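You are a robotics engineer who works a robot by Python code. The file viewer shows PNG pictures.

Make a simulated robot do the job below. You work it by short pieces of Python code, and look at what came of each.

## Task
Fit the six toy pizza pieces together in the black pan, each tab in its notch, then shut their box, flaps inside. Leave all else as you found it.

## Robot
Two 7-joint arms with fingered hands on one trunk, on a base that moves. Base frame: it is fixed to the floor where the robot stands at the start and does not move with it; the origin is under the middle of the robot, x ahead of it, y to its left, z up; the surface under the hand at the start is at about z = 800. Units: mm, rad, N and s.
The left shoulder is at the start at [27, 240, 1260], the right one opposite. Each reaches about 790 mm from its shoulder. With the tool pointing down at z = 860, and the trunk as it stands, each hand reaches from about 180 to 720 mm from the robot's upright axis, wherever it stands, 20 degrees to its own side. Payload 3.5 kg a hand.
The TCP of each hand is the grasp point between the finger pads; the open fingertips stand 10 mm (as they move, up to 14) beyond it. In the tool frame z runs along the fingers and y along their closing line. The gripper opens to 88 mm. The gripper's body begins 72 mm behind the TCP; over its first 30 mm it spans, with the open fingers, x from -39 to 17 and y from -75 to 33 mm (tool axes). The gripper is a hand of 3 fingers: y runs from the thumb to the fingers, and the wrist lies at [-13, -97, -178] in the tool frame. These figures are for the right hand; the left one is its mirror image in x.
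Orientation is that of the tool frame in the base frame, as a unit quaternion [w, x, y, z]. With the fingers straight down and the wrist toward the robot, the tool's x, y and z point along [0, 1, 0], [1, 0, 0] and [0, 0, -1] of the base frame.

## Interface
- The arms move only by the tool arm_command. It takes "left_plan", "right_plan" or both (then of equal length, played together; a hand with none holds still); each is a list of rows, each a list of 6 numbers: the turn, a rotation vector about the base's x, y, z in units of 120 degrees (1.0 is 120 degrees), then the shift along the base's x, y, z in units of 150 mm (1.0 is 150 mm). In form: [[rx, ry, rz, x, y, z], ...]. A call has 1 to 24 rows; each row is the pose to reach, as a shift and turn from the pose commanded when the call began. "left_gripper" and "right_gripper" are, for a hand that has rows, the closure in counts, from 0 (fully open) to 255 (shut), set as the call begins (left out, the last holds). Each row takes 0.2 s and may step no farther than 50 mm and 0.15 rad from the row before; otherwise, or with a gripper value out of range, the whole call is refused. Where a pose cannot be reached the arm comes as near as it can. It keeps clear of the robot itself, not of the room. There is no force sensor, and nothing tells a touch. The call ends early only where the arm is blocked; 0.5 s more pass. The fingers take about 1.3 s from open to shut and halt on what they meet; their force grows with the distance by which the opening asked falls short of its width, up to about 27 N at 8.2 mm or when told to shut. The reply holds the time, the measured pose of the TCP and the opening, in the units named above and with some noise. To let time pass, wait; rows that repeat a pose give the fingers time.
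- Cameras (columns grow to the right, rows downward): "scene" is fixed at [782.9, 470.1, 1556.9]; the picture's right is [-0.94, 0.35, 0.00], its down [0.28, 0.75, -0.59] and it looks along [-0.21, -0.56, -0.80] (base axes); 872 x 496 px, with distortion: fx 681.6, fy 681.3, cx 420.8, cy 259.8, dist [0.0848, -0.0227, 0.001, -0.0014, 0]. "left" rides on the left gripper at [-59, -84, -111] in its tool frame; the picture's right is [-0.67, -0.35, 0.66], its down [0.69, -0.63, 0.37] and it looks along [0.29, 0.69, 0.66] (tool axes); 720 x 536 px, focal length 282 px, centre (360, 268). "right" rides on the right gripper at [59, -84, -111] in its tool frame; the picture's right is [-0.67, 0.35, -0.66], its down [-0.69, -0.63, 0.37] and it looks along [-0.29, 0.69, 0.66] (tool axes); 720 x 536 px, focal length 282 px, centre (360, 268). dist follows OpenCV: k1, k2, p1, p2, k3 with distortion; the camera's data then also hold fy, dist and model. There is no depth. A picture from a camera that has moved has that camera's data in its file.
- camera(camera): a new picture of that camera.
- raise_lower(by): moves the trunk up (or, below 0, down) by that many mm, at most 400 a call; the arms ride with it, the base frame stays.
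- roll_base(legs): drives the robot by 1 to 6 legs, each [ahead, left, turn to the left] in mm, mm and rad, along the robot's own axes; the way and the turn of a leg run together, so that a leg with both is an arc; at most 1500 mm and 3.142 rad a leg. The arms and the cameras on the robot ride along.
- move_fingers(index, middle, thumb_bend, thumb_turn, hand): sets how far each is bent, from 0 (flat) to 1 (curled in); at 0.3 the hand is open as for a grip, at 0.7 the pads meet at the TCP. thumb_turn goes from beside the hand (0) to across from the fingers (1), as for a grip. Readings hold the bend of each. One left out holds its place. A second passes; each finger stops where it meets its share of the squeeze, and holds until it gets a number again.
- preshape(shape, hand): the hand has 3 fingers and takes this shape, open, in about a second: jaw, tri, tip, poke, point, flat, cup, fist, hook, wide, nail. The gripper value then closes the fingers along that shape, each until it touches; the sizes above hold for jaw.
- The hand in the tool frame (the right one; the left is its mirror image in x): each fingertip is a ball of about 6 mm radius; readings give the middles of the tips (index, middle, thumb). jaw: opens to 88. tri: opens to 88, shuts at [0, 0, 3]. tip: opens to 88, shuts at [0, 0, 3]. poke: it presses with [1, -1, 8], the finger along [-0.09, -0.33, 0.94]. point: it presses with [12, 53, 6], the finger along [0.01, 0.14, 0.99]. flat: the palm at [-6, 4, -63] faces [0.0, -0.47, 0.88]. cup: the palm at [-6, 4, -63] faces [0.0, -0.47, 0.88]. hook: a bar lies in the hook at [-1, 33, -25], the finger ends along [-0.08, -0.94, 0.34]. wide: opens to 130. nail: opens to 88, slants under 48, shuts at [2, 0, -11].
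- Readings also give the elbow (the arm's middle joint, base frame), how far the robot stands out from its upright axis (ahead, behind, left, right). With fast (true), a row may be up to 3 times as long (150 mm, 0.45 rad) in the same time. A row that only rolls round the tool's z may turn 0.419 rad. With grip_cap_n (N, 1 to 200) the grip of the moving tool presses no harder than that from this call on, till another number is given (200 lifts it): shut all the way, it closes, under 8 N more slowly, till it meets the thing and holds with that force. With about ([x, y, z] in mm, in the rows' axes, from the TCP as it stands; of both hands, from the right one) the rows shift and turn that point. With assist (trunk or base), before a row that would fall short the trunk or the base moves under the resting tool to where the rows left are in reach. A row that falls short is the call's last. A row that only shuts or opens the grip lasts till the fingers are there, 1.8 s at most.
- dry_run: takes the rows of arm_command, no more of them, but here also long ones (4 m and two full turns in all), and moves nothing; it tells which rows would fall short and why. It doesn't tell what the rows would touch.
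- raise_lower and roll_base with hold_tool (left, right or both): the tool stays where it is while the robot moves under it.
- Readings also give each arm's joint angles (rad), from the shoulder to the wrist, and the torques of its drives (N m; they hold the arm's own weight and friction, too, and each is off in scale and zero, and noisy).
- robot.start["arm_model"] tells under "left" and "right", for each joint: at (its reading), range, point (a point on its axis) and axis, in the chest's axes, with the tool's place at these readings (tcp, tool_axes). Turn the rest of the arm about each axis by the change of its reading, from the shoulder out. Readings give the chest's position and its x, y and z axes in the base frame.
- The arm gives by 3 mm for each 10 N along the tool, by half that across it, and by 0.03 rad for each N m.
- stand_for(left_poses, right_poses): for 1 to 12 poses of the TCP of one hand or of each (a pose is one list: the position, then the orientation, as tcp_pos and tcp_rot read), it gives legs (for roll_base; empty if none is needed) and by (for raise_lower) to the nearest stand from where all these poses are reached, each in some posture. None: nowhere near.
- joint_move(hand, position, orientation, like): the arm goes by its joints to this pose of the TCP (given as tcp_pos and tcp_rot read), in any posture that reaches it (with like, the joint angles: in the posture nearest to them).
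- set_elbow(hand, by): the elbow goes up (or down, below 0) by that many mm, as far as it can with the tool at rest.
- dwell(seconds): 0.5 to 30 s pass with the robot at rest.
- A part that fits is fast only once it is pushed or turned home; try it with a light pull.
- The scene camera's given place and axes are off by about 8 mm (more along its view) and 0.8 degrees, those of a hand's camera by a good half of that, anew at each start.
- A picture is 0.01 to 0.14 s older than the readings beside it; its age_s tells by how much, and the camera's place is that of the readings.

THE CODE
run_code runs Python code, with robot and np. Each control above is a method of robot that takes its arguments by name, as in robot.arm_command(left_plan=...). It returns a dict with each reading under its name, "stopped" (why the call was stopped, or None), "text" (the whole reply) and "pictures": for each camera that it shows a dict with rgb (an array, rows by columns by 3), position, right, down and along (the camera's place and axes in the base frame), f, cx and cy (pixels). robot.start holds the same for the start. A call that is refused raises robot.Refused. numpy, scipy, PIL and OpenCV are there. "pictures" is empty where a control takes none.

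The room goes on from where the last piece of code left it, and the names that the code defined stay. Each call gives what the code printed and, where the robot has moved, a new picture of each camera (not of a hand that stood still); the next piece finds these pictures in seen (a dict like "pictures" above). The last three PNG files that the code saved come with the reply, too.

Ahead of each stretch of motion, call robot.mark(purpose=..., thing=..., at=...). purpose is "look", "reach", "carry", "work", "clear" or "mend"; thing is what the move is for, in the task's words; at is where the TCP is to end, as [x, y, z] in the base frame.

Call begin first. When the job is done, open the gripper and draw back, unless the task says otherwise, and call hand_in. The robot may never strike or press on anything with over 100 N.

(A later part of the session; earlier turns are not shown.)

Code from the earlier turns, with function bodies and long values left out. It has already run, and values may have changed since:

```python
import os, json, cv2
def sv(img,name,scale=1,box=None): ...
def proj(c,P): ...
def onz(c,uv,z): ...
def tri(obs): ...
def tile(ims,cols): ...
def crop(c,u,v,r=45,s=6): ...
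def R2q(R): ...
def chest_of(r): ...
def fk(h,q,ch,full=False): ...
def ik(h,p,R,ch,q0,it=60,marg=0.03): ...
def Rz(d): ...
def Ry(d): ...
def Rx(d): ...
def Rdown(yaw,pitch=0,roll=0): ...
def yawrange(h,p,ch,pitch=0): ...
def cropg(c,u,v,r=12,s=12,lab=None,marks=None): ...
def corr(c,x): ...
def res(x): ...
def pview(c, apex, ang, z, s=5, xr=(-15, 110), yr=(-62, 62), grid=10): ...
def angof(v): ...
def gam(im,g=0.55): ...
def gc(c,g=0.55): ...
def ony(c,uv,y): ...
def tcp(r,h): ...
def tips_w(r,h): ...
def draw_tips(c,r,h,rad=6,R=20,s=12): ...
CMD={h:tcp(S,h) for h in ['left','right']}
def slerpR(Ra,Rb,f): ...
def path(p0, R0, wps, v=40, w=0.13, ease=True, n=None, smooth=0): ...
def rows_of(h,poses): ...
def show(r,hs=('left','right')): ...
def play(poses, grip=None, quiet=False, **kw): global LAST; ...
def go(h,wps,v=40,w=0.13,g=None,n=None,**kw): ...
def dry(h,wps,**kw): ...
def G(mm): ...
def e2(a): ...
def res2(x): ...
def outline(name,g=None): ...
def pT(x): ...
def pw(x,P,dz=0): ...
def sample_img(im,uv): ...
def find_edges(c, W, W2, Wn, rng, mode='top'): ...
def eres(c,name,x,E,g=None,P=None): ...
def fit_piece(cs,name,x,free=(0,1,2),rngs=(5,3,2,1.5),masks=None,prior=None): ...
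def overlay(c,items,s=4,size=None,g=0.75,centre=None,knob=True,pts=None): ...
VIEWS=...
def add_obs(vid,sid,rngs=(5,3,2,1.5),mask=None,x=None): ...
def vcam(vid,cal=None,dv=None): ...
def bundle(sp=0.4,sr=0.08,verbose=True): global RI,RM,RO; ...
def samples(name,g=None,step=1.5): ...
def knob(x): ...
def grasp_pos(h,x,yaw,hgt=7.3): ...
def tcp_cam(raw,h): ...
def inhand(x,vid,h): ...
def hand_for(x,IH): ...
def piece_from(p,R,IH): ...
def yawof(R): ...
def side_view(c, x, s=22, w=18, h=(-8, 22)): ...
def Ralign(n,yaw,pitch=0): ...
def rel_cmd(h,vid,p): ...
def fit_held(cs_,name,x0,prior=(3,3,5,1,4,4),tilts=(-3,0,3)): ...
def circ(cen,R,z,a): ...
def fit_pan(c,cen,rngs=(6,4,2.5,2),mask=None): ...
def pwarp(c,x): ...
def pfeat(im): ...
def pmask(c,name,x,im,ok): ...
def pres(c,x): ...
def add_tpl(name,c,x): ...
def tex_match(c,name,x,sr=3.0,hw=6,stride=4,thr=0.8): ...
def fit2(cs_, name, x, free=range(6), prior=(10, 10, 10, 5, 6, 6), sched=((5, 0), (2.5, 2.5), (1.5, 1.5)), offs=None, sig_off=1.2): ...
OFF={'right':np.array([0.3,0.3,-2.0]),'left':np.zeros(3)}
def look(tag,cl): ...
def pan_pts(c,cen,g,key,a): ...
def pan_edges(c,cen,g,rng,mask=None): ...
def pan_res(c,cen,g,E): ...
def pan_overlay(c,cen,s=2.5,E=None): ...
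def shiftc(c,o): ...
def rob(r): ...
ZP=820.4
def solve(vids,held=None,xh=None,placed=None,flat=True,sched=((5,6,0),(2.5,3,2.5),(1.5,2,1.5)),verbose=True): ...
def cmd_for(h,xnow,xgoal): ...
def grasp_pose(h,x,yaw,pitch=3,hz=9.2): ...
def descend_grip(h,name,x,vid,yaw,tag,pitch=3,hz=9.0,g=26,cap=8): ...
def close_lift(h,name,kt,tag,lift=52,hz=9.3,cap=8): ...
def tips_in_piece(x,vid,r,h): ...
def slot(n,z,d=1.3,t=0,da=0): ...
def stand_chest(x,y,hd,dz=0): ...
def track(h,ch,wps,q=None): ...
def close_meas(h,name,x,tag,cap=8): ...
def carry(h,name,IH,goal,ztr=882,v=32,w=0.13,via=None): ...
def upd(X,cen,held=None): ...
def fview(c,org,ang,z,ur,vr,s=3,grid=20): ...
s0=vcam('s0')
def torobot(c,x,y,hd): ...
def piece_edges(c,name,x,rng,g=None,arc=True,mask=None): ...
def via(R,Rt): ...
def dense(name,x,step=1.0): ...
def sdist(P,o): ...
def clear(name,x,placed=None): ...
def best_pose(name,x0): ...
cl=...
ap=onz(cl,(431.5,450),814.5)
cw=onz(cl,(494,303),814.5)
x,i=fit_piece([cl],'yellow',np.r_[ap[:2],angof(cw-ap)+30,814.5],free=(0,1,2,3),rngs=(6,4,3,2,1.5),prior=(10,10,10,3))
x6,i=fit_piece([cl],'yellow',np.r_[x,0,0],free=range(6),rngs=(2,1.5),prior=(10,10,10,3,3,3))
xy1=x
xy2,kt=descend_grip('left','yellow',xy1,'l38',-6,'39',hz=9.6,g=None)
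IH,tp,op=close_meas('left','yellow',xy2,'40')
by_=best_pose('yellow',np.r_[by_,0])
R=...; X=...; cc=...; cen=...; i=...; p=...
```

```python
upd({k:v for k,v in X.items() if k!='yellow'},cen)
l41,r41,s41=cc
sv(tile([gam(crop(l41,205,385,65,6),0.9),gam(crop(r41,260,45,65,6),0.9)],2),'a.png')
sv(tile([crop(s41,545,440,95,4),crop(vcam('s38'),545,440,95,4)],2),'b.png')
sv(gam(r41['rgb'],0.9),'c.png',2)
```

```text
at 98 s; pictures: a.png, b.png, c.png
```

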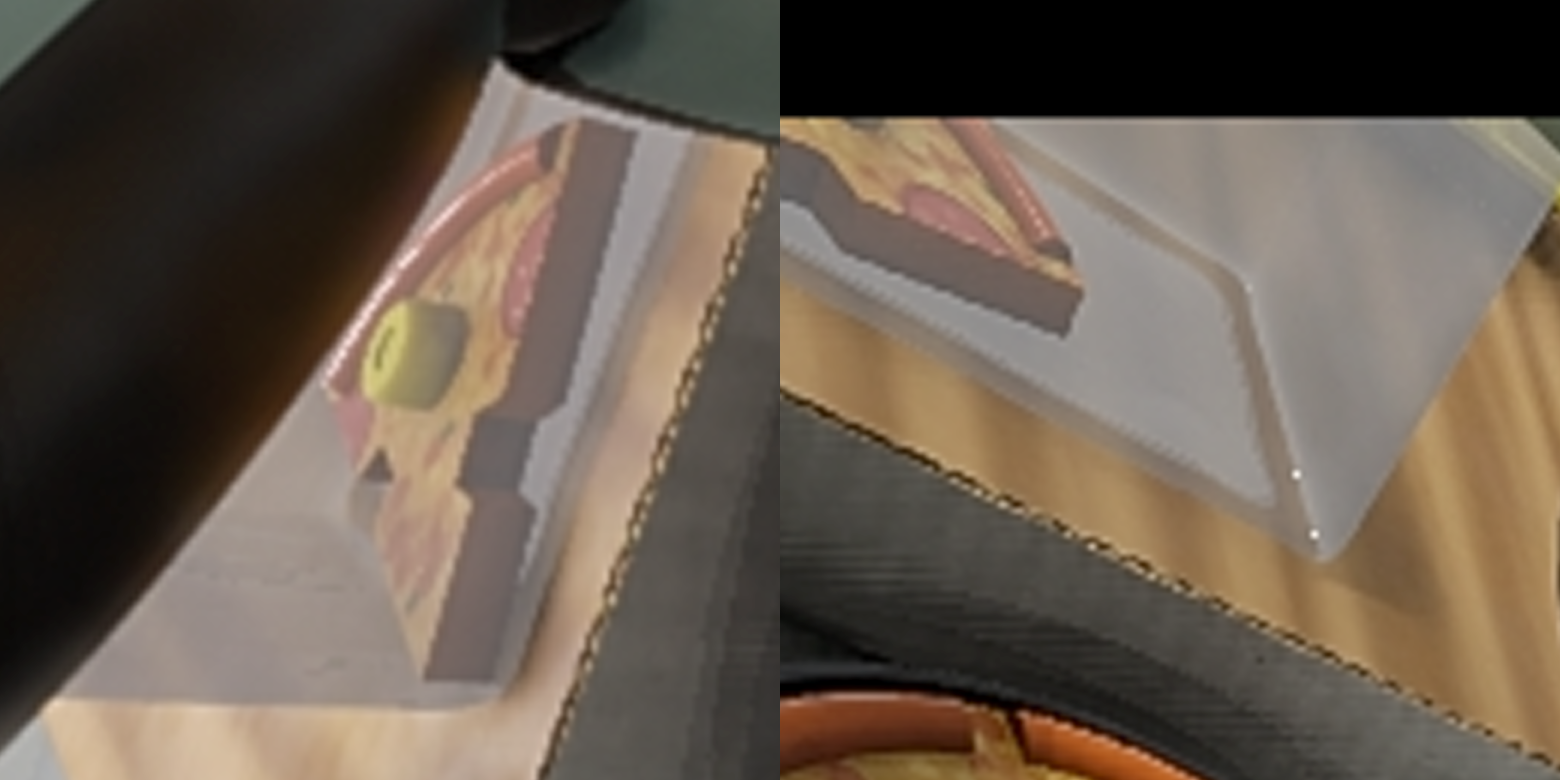

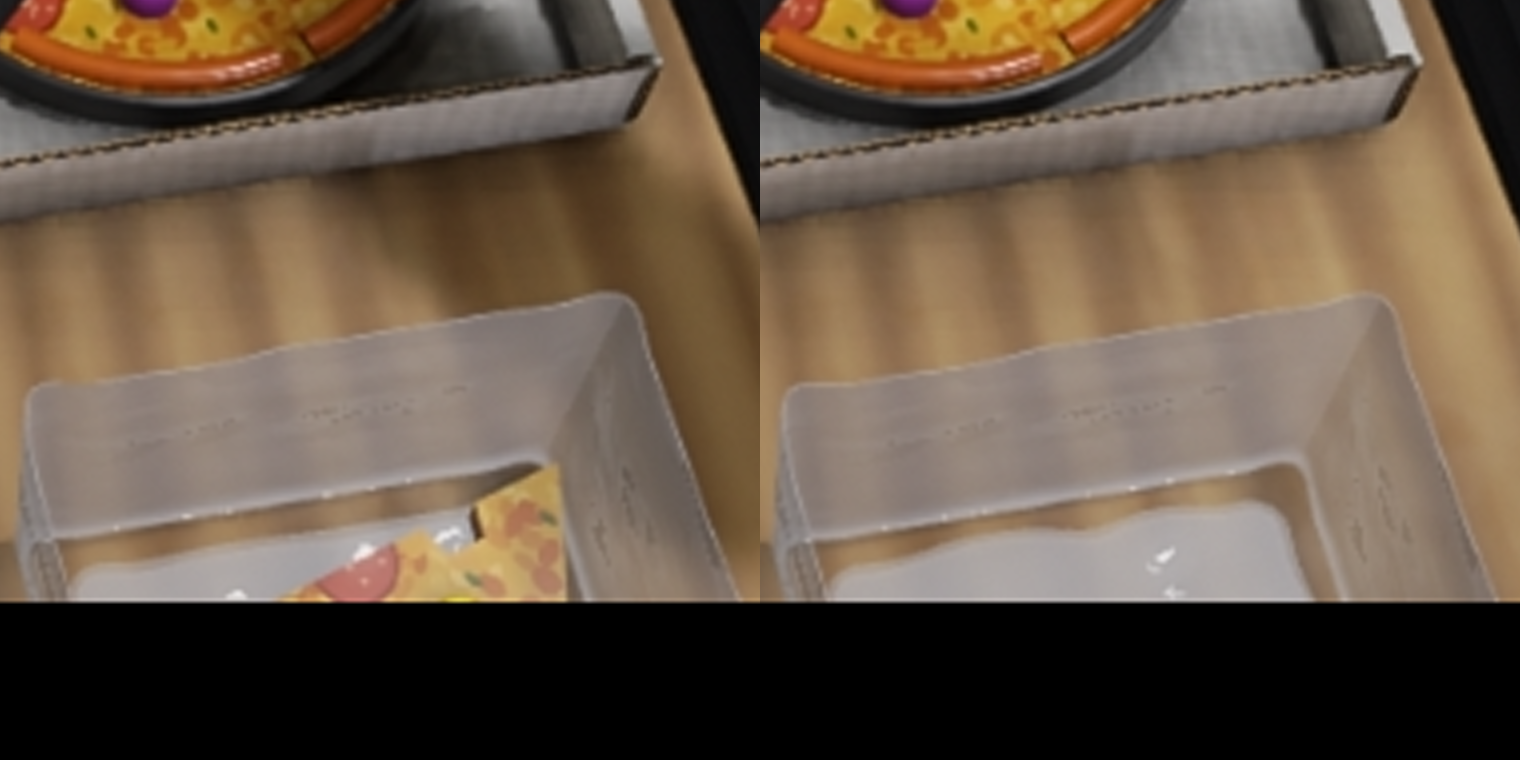

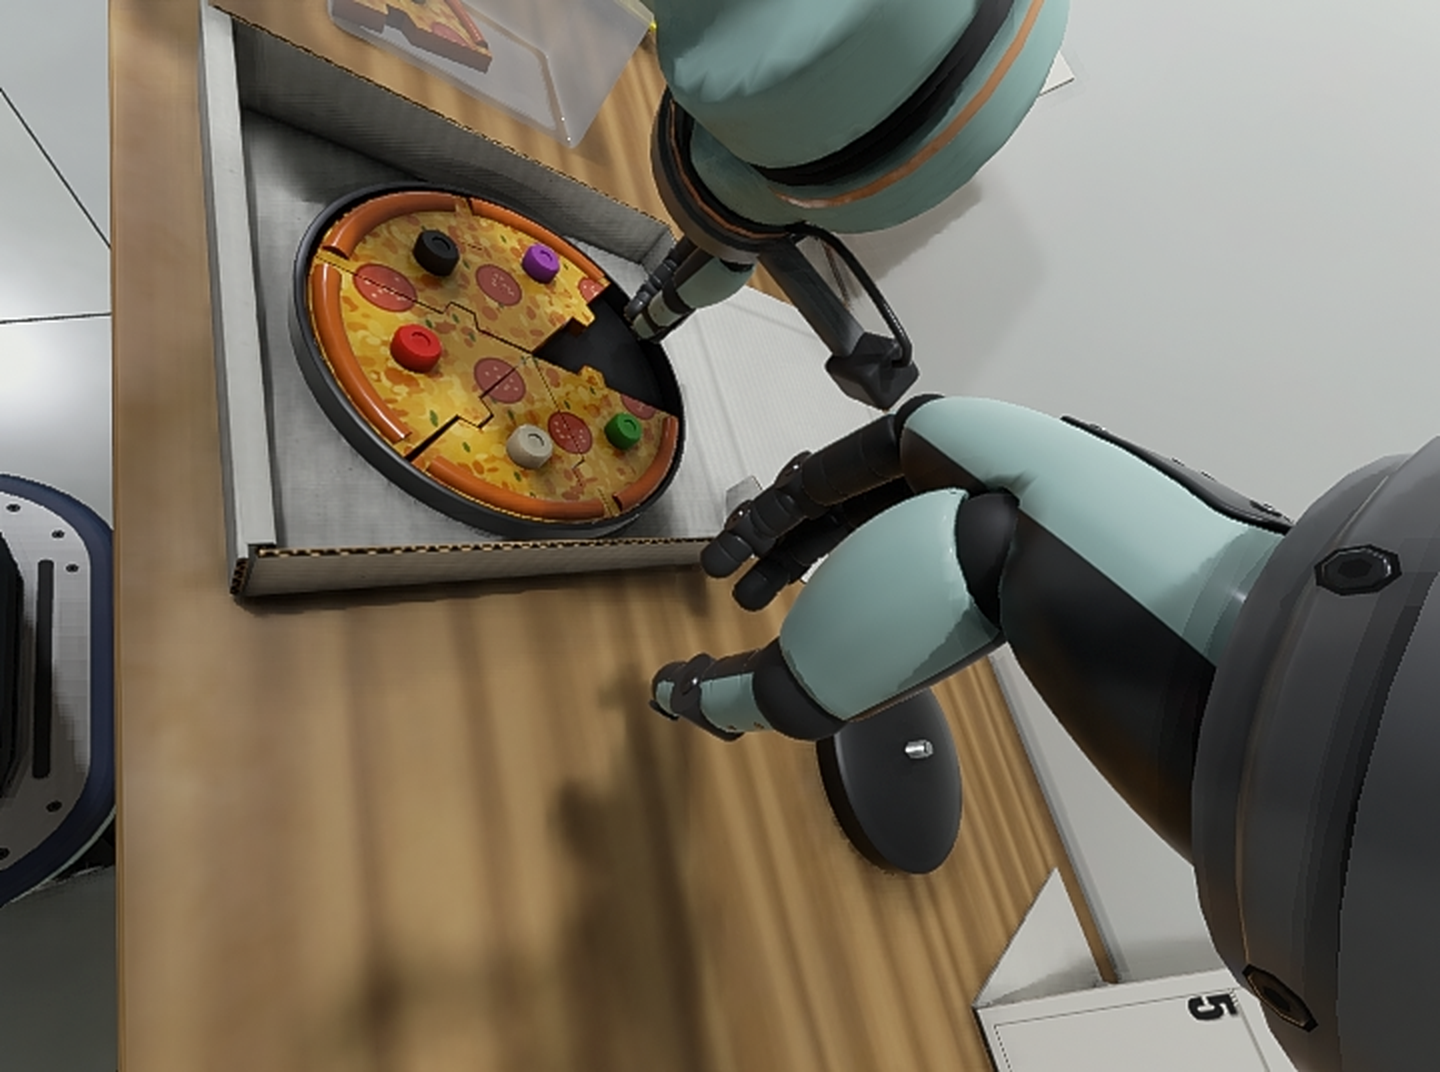

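```python
A_=tri([(s41,(589,460.75)),(l41,(210.8,433.3))]); CW_=tri([(l41,(237.2,339.7)),(r41,(245.5,28))]); print(A_,CW_,np.linalg.norm(A_[0]-CW_[0]))
ang=angof(CW_[0]-A_[0])+30
xt,i=fit2([s41],'yellow',np.r_[A_[0][:2],ang,(A_[0][2]+CW_[0][2])/2],free=(0,1,2),prior=(5,5,2)); print(xt,i,knob(xt))
l19=vcam('l19'); l30=vcam('l30'); l31=vcam('l31'); l32=vcam('l32')
def enh(c,k=1.8,m=150):
    d=dict(c); d['rgb']=np.clip((c['rgb'].astype(float)-m)*k+128,0,255).astype(np.uint8); return d
sv(tile([cropg(enh(l19),480,205,120,3.7),cropg(enh(l30),440,430,120,3.7)],2),'a.png')
sv(tile([cropg(enh(l31),290,440,120,3.7),cropg(enh(vcam('r27'),1.8,130),340,90,120,3.7)],2),'b.png')
sv(tile([overlay(c,[('yellow',xt)],600,g=0.9) for c in (l41,r41,s41)],3),'c.png')
```

```text
(array([515.23, 275.41, 813.3 ]), [array([ 0.1, -0.1]), array([ 0.1, -0.2])]) (array([607.59, 283.35, 813.12]), [array([-0.2, -0.1]), array([-0.1,  0.2])]) 92.69290090878474
[514.67 275.19  34.3  813.21] {'tex': [22], 'edge': [39], 'inl': 0.92, 'sd': array([0.1 , 0.12, 0.27]), 'off': array([], shape=(0, 3), dtype=float64)} [563.33 308.38 813.21]
at 98 s; pictures: a.png, b.png, c.png
```

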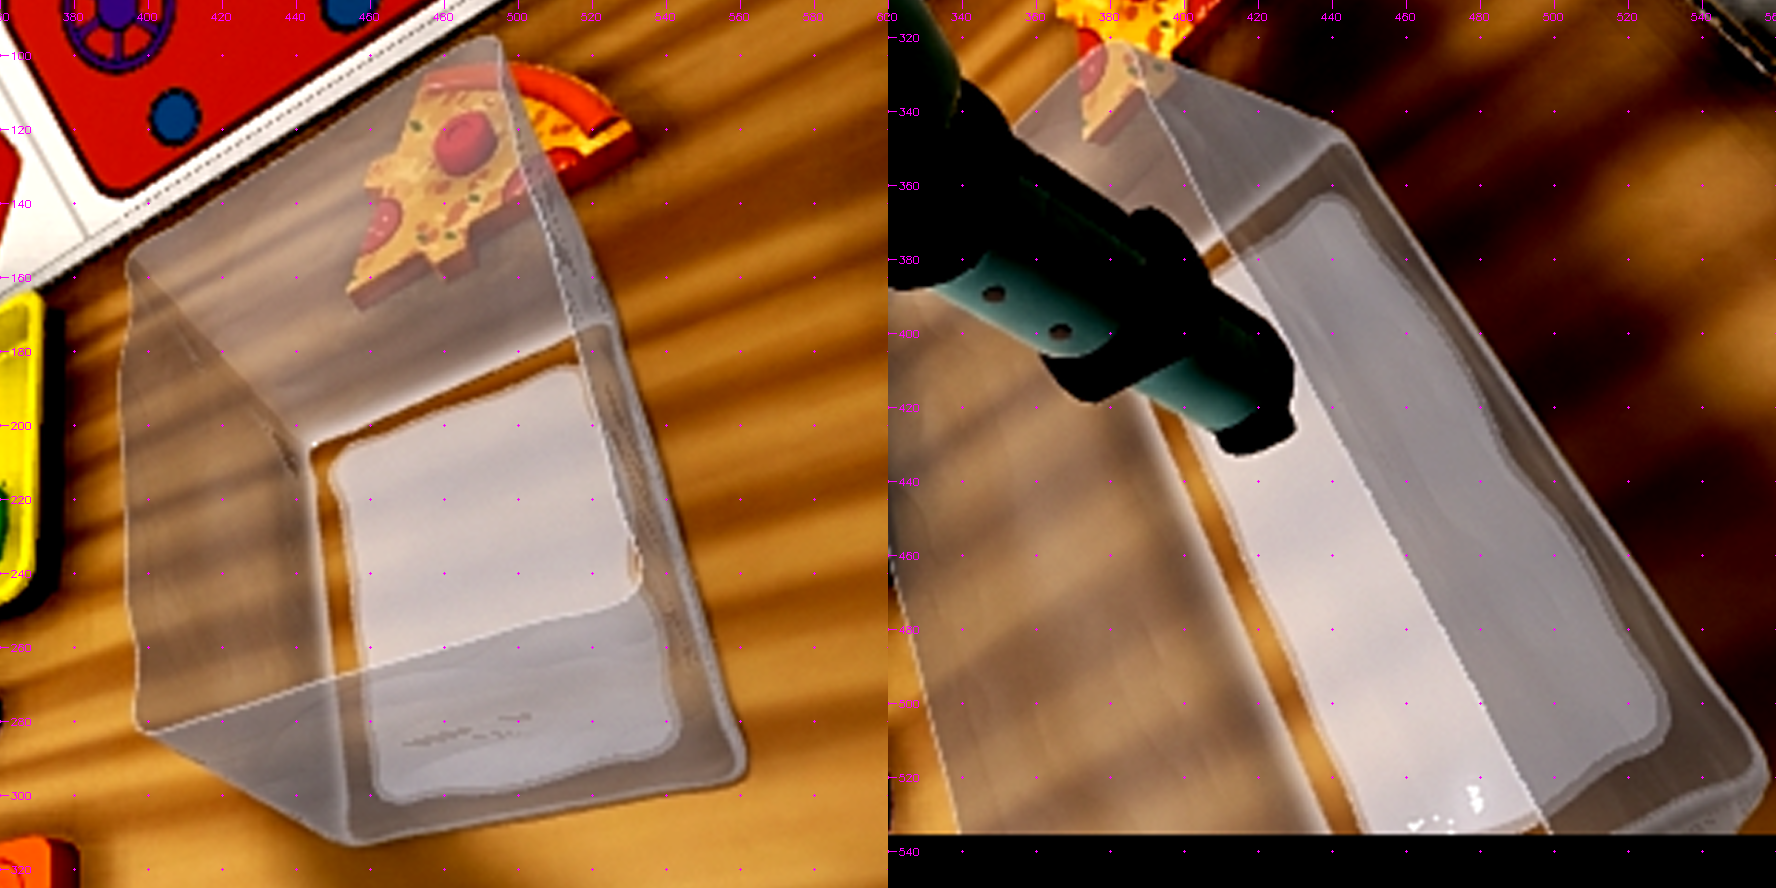

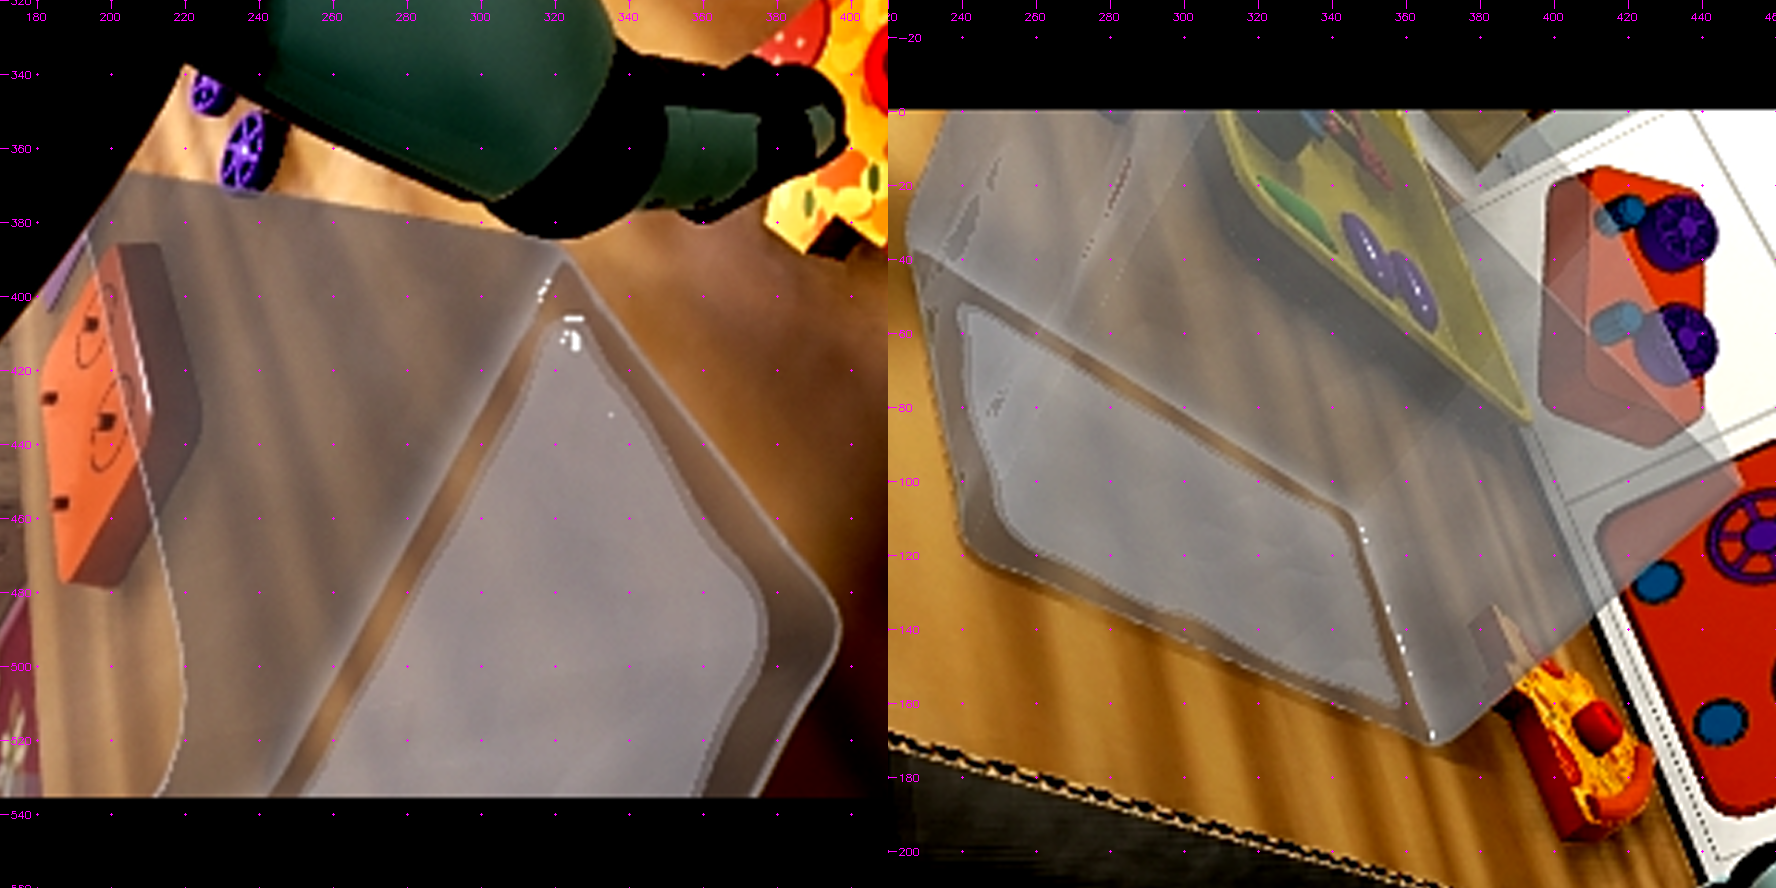

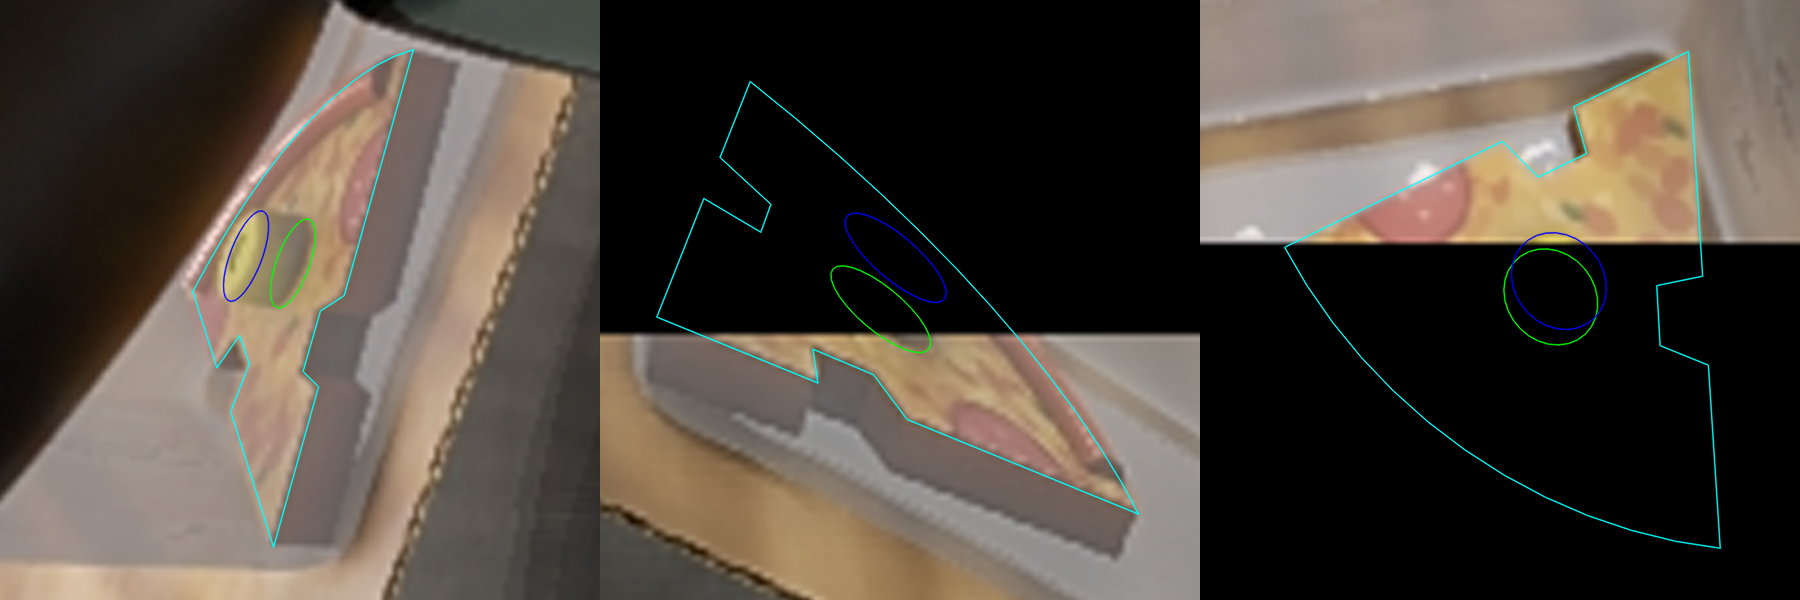

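```python
TB=np.array([onz(l19,uv,801.5) for uv in [(561,295),(526,171),(442,205),(455,313)]]); print(TB)
print(tri([(l19,(534,246)),(s0,(608,420))]),tri([(l19,(494,95)),(l30,(383,321)),(vcam('r27'),(451,100)),(s0,(456,443))]))
TT=np.array([onz(l19,uv,911) for uv in [(535,246),(495,94),(393,153),(397,283)]]); print(TT)
tu=angof(TT[1]-TT[0]+TT[2]-TT[3]); print('axis',tu)
kn=knob(xt)
def tubc(P): P=np.asarray(P)-kn; return np.stack([P@e2(tu),P@e2(tu+90),P[...,2]+kn[2]],-1)
print(tubc(TB),tubc(TT)); print(tubc(pw(xt,outline('yellow'))[[0,5,17]]))
# silhouettes of the left hand in tool planes
def toolview(c,p,R,plane,s=4):
    a,b=np.meshgrid(np.arange(-130,80,1/s),np.arange(-170,20,1/s))
    T=np.stack([0*a+10,a,b],-1) if plane=='yz' else np.stack([a+25,0*a-25,b],-1)
    uv=proj(c,p+T@R.T).astype(np.float32); im=gam(cv2.remap(np.ascontiguousarray(c['rgb']),uv[...,0],uv[...,1],cv2.INTER_CUBIC),0.8).copy()
    for u in range(-120,80,20):
        cv2.putText(im,str(u+(0 if plane=='yz' else 25)),(int((u+130)*s)-10,12),0,0.45,(255,0,0),1)
        for z in range(-160,20,10): cv2.circle(im,(int((u+130)*s),int((z+170)*s)),1,(255,0,0),-1)
    for z in range(-160,20,20): cv2.putText(im,str(z),(0,int((z+170)*s)+4),0,0.45,(255,0,0),1)
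    d=R.T@(c['position']-p); cv2.putText(im,str(d.round()),(60,40),0,0.6,(0,0,255),2)
    return im
out=[]
for v,cv,pl in [('l34','s34','yz'),('l41','r41','yz'),('l34','r34','xz'),('l30','s30','yz')]:
    out.append(toolview(vcam(cv),*tcp_cam(VIEWS[v][1],'left'),pl))
sv(tile(out,2),'a.png')
```

```text
[[516.16 270.11 801.5 ]
 [661.61 240.44 801.5 ]
 [683.33 339.45 801.5 ]
 [535.52 367.15 801.5 ]]
(array([512.65, 269.83, 912.71]), [array([-1.4,  1.2]), array([-0.8, -0.8])]) (array([662.33, 240.1 , 911.65]), [array([-1.1,  0.4]), array([0. , 3.2]), array([2.4, 2.8]), array([0.3, 0.1])])
[[513.67 268.4  911.  ]
 [662.99 238.25 911.  ]
 [687.52 342.17 911.  ]
 [534.28 370.14 911.  ]]
axis -10.872462893113747
[[-39.1  -46.48 801.5 ]
 [109.34 -48.18 801.5 ]
 [111.99  53.15 801.5 ]
 [-38.39  52.47 801.5 ]] [[-41.22 -48.63 911.  ]
 [111.1  -50.07 911.  ]
 [115.59  56.61 911.  ]
 [-40.17  55.17 911.  ]]
[[-41.52 -41.77 813.21]
 [ 48.62 -17.33 813.21]
 [-17.62  48.52 813.21]]
at 98 s; pictures: a.png
```

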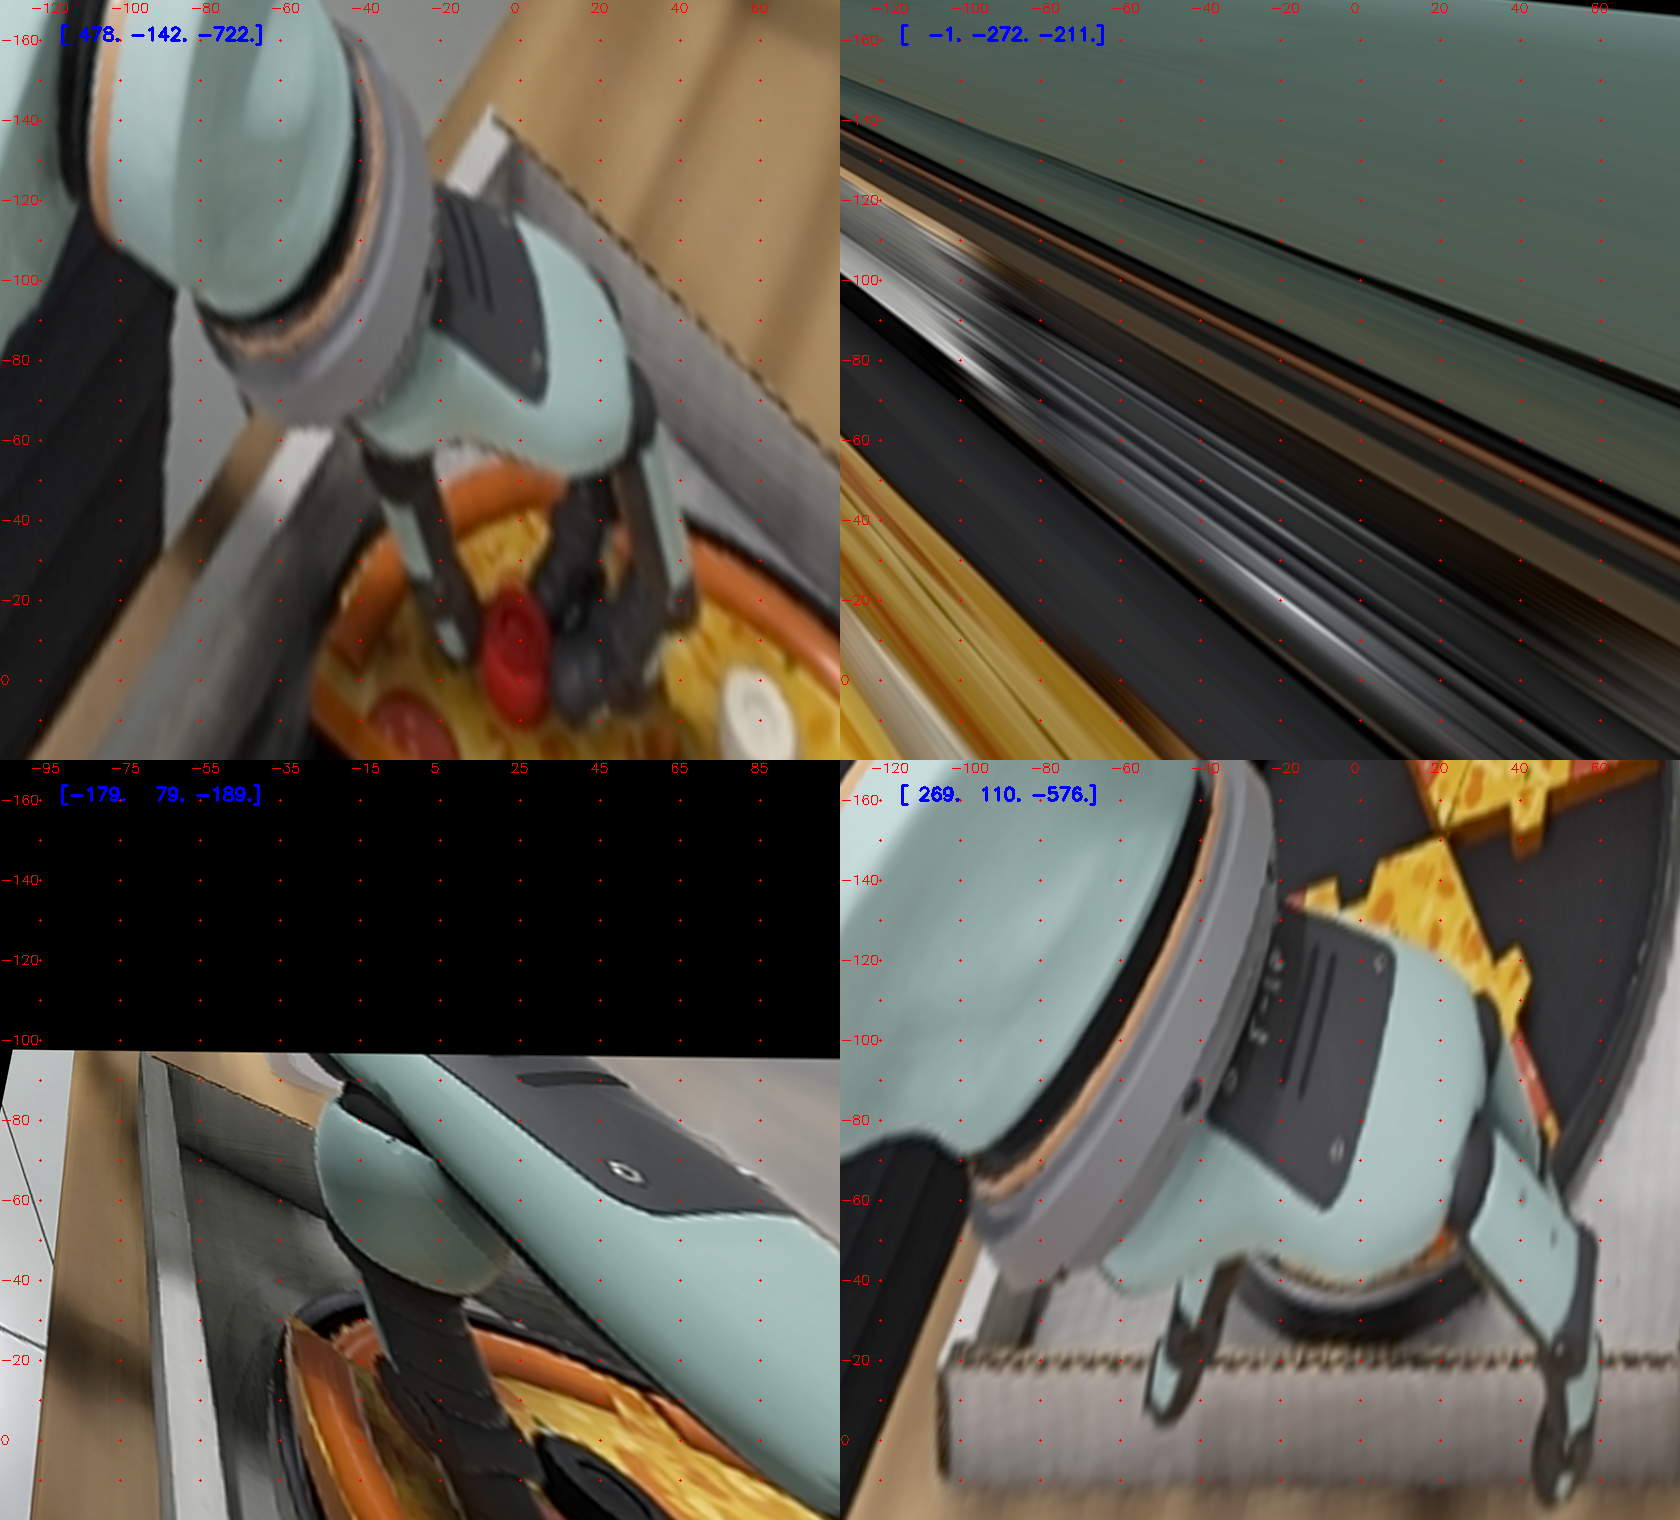

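```python
def toolcut(c,p,R,z,s=4,mirror=False):
    X_,Y_=np.meshgrid(np.arange(-70,70,1/s),np.arange(70,-100,-1/s)); T=np.stack([X_*(-1 if mirror else 1),Y_,0*X_+z],-1)
    uv=proj(c,p+T@R.T).astype(np.float32); im=gam(cv2.remap(np.ascontiguousarray(c['rgb']),uv[...,0],uv[...,1],cv2.INTER_CUBIC),0.7).copy()
    for u in range(-60,70,10):
        if u%20==0: cv2.putText(im,str(u),(int((u+70)*s)-10,12),0,0.45,(255,0,0),1)
        for y in range(-90,70,10): cv2.circle(im,(int((u+70)*s),int((70-y)*s)),1,(255,0,0),-1)
    for y in range(-80,70,20): cv2.putText(im,str(y),(0,int((70-y)*s)+4),0,0.45,(255,0,0),1)
    cv2.putText(im,str((R.T@(c['position']-p)).round())+' z%d'%z,(40,40),0,0.55,(0,0,255),2); return im
out=[]
for z in (-89,-70): out.append(toolcut(vcam('l38'),*tcp_cam(VIEWS['l38'][1],'left'),z,3))
out.append(toolcut(vcam('r41'),*tcp_cam(VIEWS['l41'][1],'left'),-89,3))
out.append(toolcut(vcam('r34'),*tcp_cam(VIEWS['l34'][1],'left'),-89,3))
for v,cv in [('r10','l10'),('r15','l15'),('r17','l17'),('r34','l34')]:
    out.append(toolcut(vcam(cv),*tcp_cam(VIEWS[v][1],'right'),-89,3,True))
sv(tile(out,4),'a.png')
sv(tile([vcam('l10')['rgb'],vcam('l15')['rgb'],vcam('l17')['rgb'],vcam('r34')['rgb']],2),'b.png')
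```

```text
at 98 s; pictures: a.png, b.png
```

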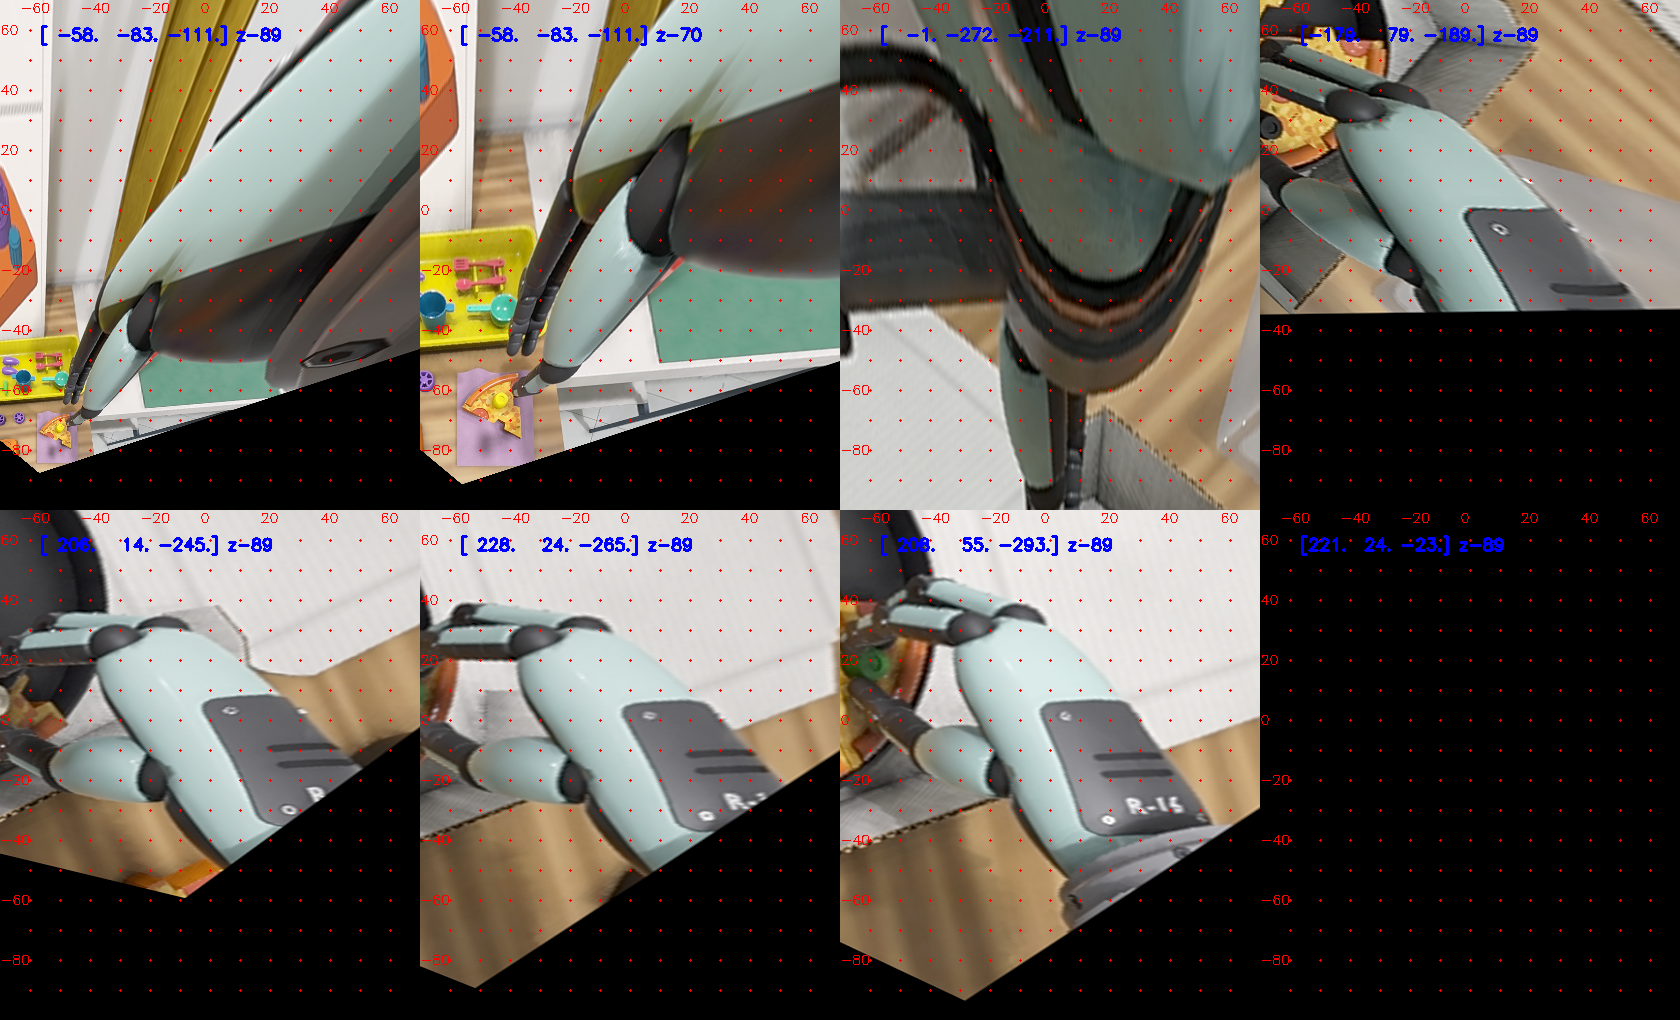

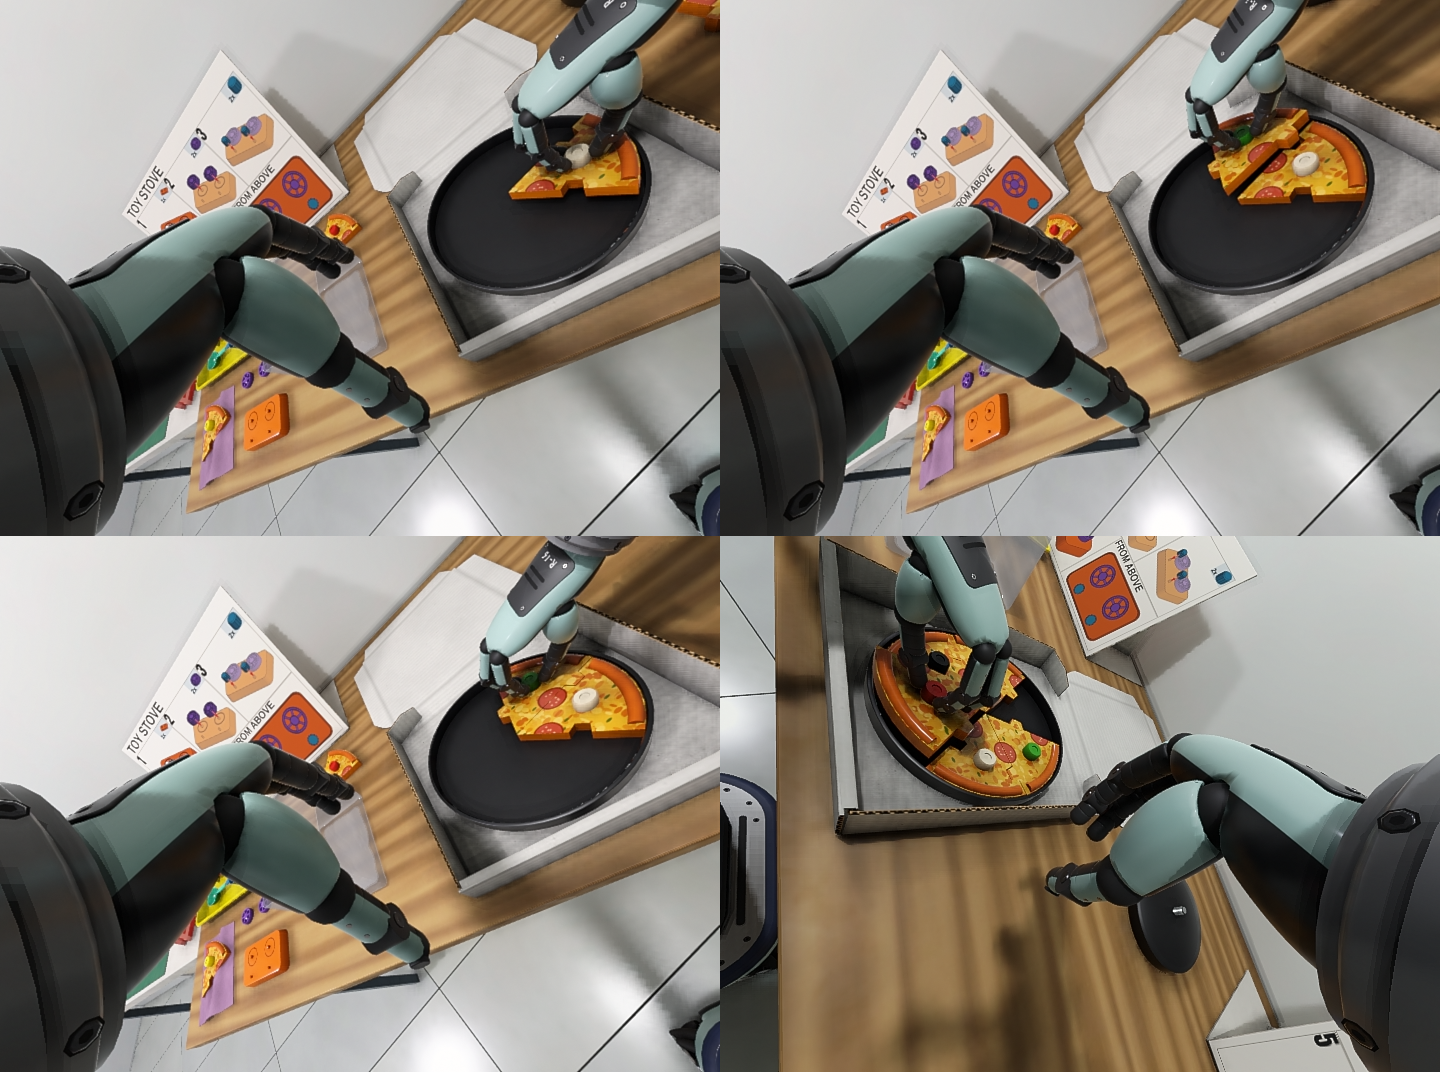

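```python
YW=-47
pg,Rg=grasp_pose('left',xt,YW,pitch=0,hz=9.6); print(pg)
p,R=CMD['left']; off=np.array([1.5,-1.5,-1.0])
wps=[(p+[0,5,40],slerpR(R,Rg,0.08)),(np.array([585,150,945.]),slerpR(R,Rg,0.5)),(np.r_[pg[:2]+[3,-20],948],slerpR(R,Rg,0.97)),(np.r_[pg[:2]+off[:2]+[3,-1],925],Rg),(pg+off+[3,-1,48],Rg)]
t=dry('left',wps+[(pg+[0,0,-2],Rg)]); print(t)
pt_,Rt_=grasp_pose('left',np.r_[by_,ZP],YW-30.7,pitch=0); print(dry('left',wps+[(pg+[0,0,130],Rg),(pt_+[0,0,40],Rt_),(pt_,Rt_)]))
if 'every row' in t:
    robot.mark(purpose='mend',thing='pizza piece with the yellow knob',at=list(map(float,pg)))
    r=go('left',wps,v=38,w=0.135,g=G(26))
    cl,cs=look('42',['left','scene'])
    x,i=fit2([cl],'yellow',xt,free=(0,1,2,3),prior=(10,10,10,1.5)); print(x,i,knob(x)); xt1=x
    sv(overlay(cl,[('yellow',x)],700,g=0.9),'a.png')
```

```text
[562.34 306.5  822.81]
every row is in reach
left fingertips at the last pose, as now bent (base frame): [[559.0, 301.0, 818.0], [569.0, 312.0, 819.0], [560.0, 311.0, 819.0]]
every row is in reach
left fingertips at the last pose, as now bent (base frame): [[589.0, 51.0, 827.0], [603.0, 55.0, 828.0], [594.0, 58.0, 828.0]]
t 104.3 stopped None
left [564.9 305.6 871.2] err [-1.94  1.6   1.39] [0.   0.   0.07] open 25.9 tips [[-4.6, 18.6, 3.3], [9.3, 19.5, 2.6], [-0.5, -20.5, 2.2]] q [0.382, 1.26, -0.934, 2.087, 0.897, -0.728, 0.661] tq [4.29, 11.64, 6.53, 2.58, -0.2, 0.11, 0.07] elbow [368.1, 611.6, 1161.7]
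[514.55 283.58  30.31 813.16] {'tex': [0], 'edge': [4], 'inl': 0.75, 'sd': array([10.  ,  7.01,  4.61,  1.5 ]), 'off': array([], shape=(0, 3), dtype=float64)} [565.4  313.31 813.16]
at 104 s; pictures: scene, left, a.png
```

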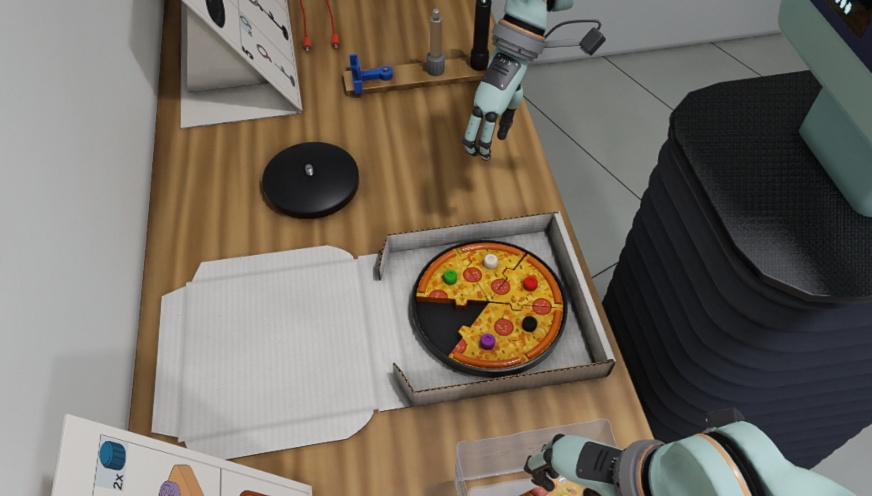

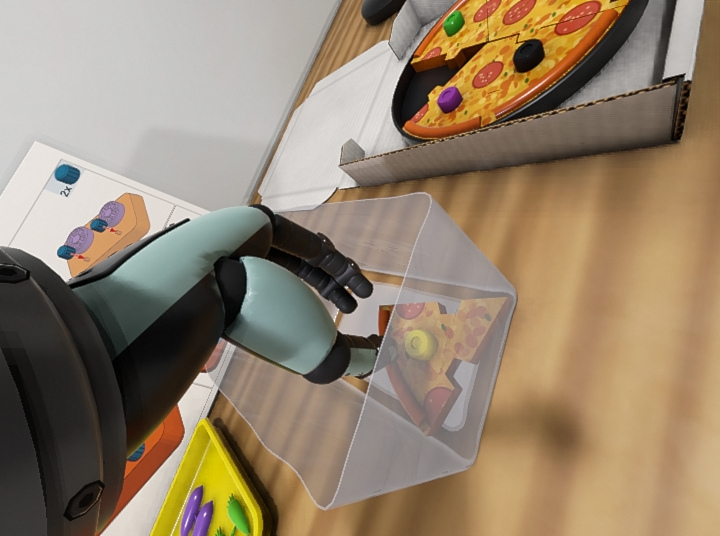

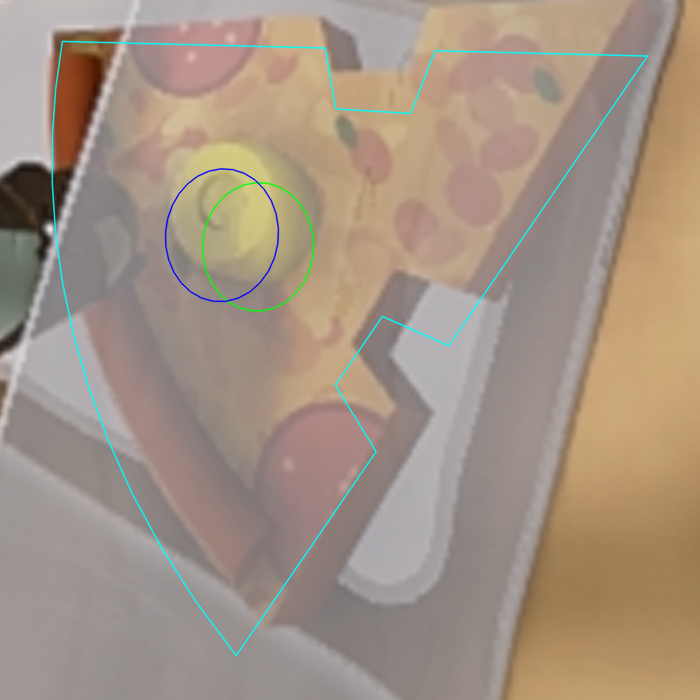

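```python
def dehaze(c):
    d=dict(c); d['rgb']=np.clip((c['rgb'].astype(float)-[84,84,100])/0.45,0,255).astype(np.uint8); return d
cd=dehaze(cl)
x,i=fit2([cd],'yellow',xt,free=(0,1,2,3),prior=(10,10,10,1.5)); print(x,i,knob(x)); xt1=x
p_,R_=tcp_cam(VIEWS['l42'][1],'left'); print(p_)
sv(overlay(cd,[('yellow',x)],700,g=0.8),'a.png')
print('tub corners now',[onz(cl,uv,911.5) for uv in [(428,192),(324,509)]],TT[[0,3]])
```

```text
[515.62 275.64  34.37 814.54] {'tex': [24], 'edge': [89], 'inl': 0.96, 'sd': array([0.12, 0.08, 0.06, 0.27]), 'off': array([], shape=(0, 3), dtype=float64)} [564.24 308.89 814.54]
[565.45 306.47 872.87]
tub corners now [array([514.11, 267.29, 911.5 ]), array([533.3 , 368.84, 911.5 ])] [[513.67 268.4  911.  ]
 [534.28 370.14 911.  ]]
at 104 s; pictures: a.png
```

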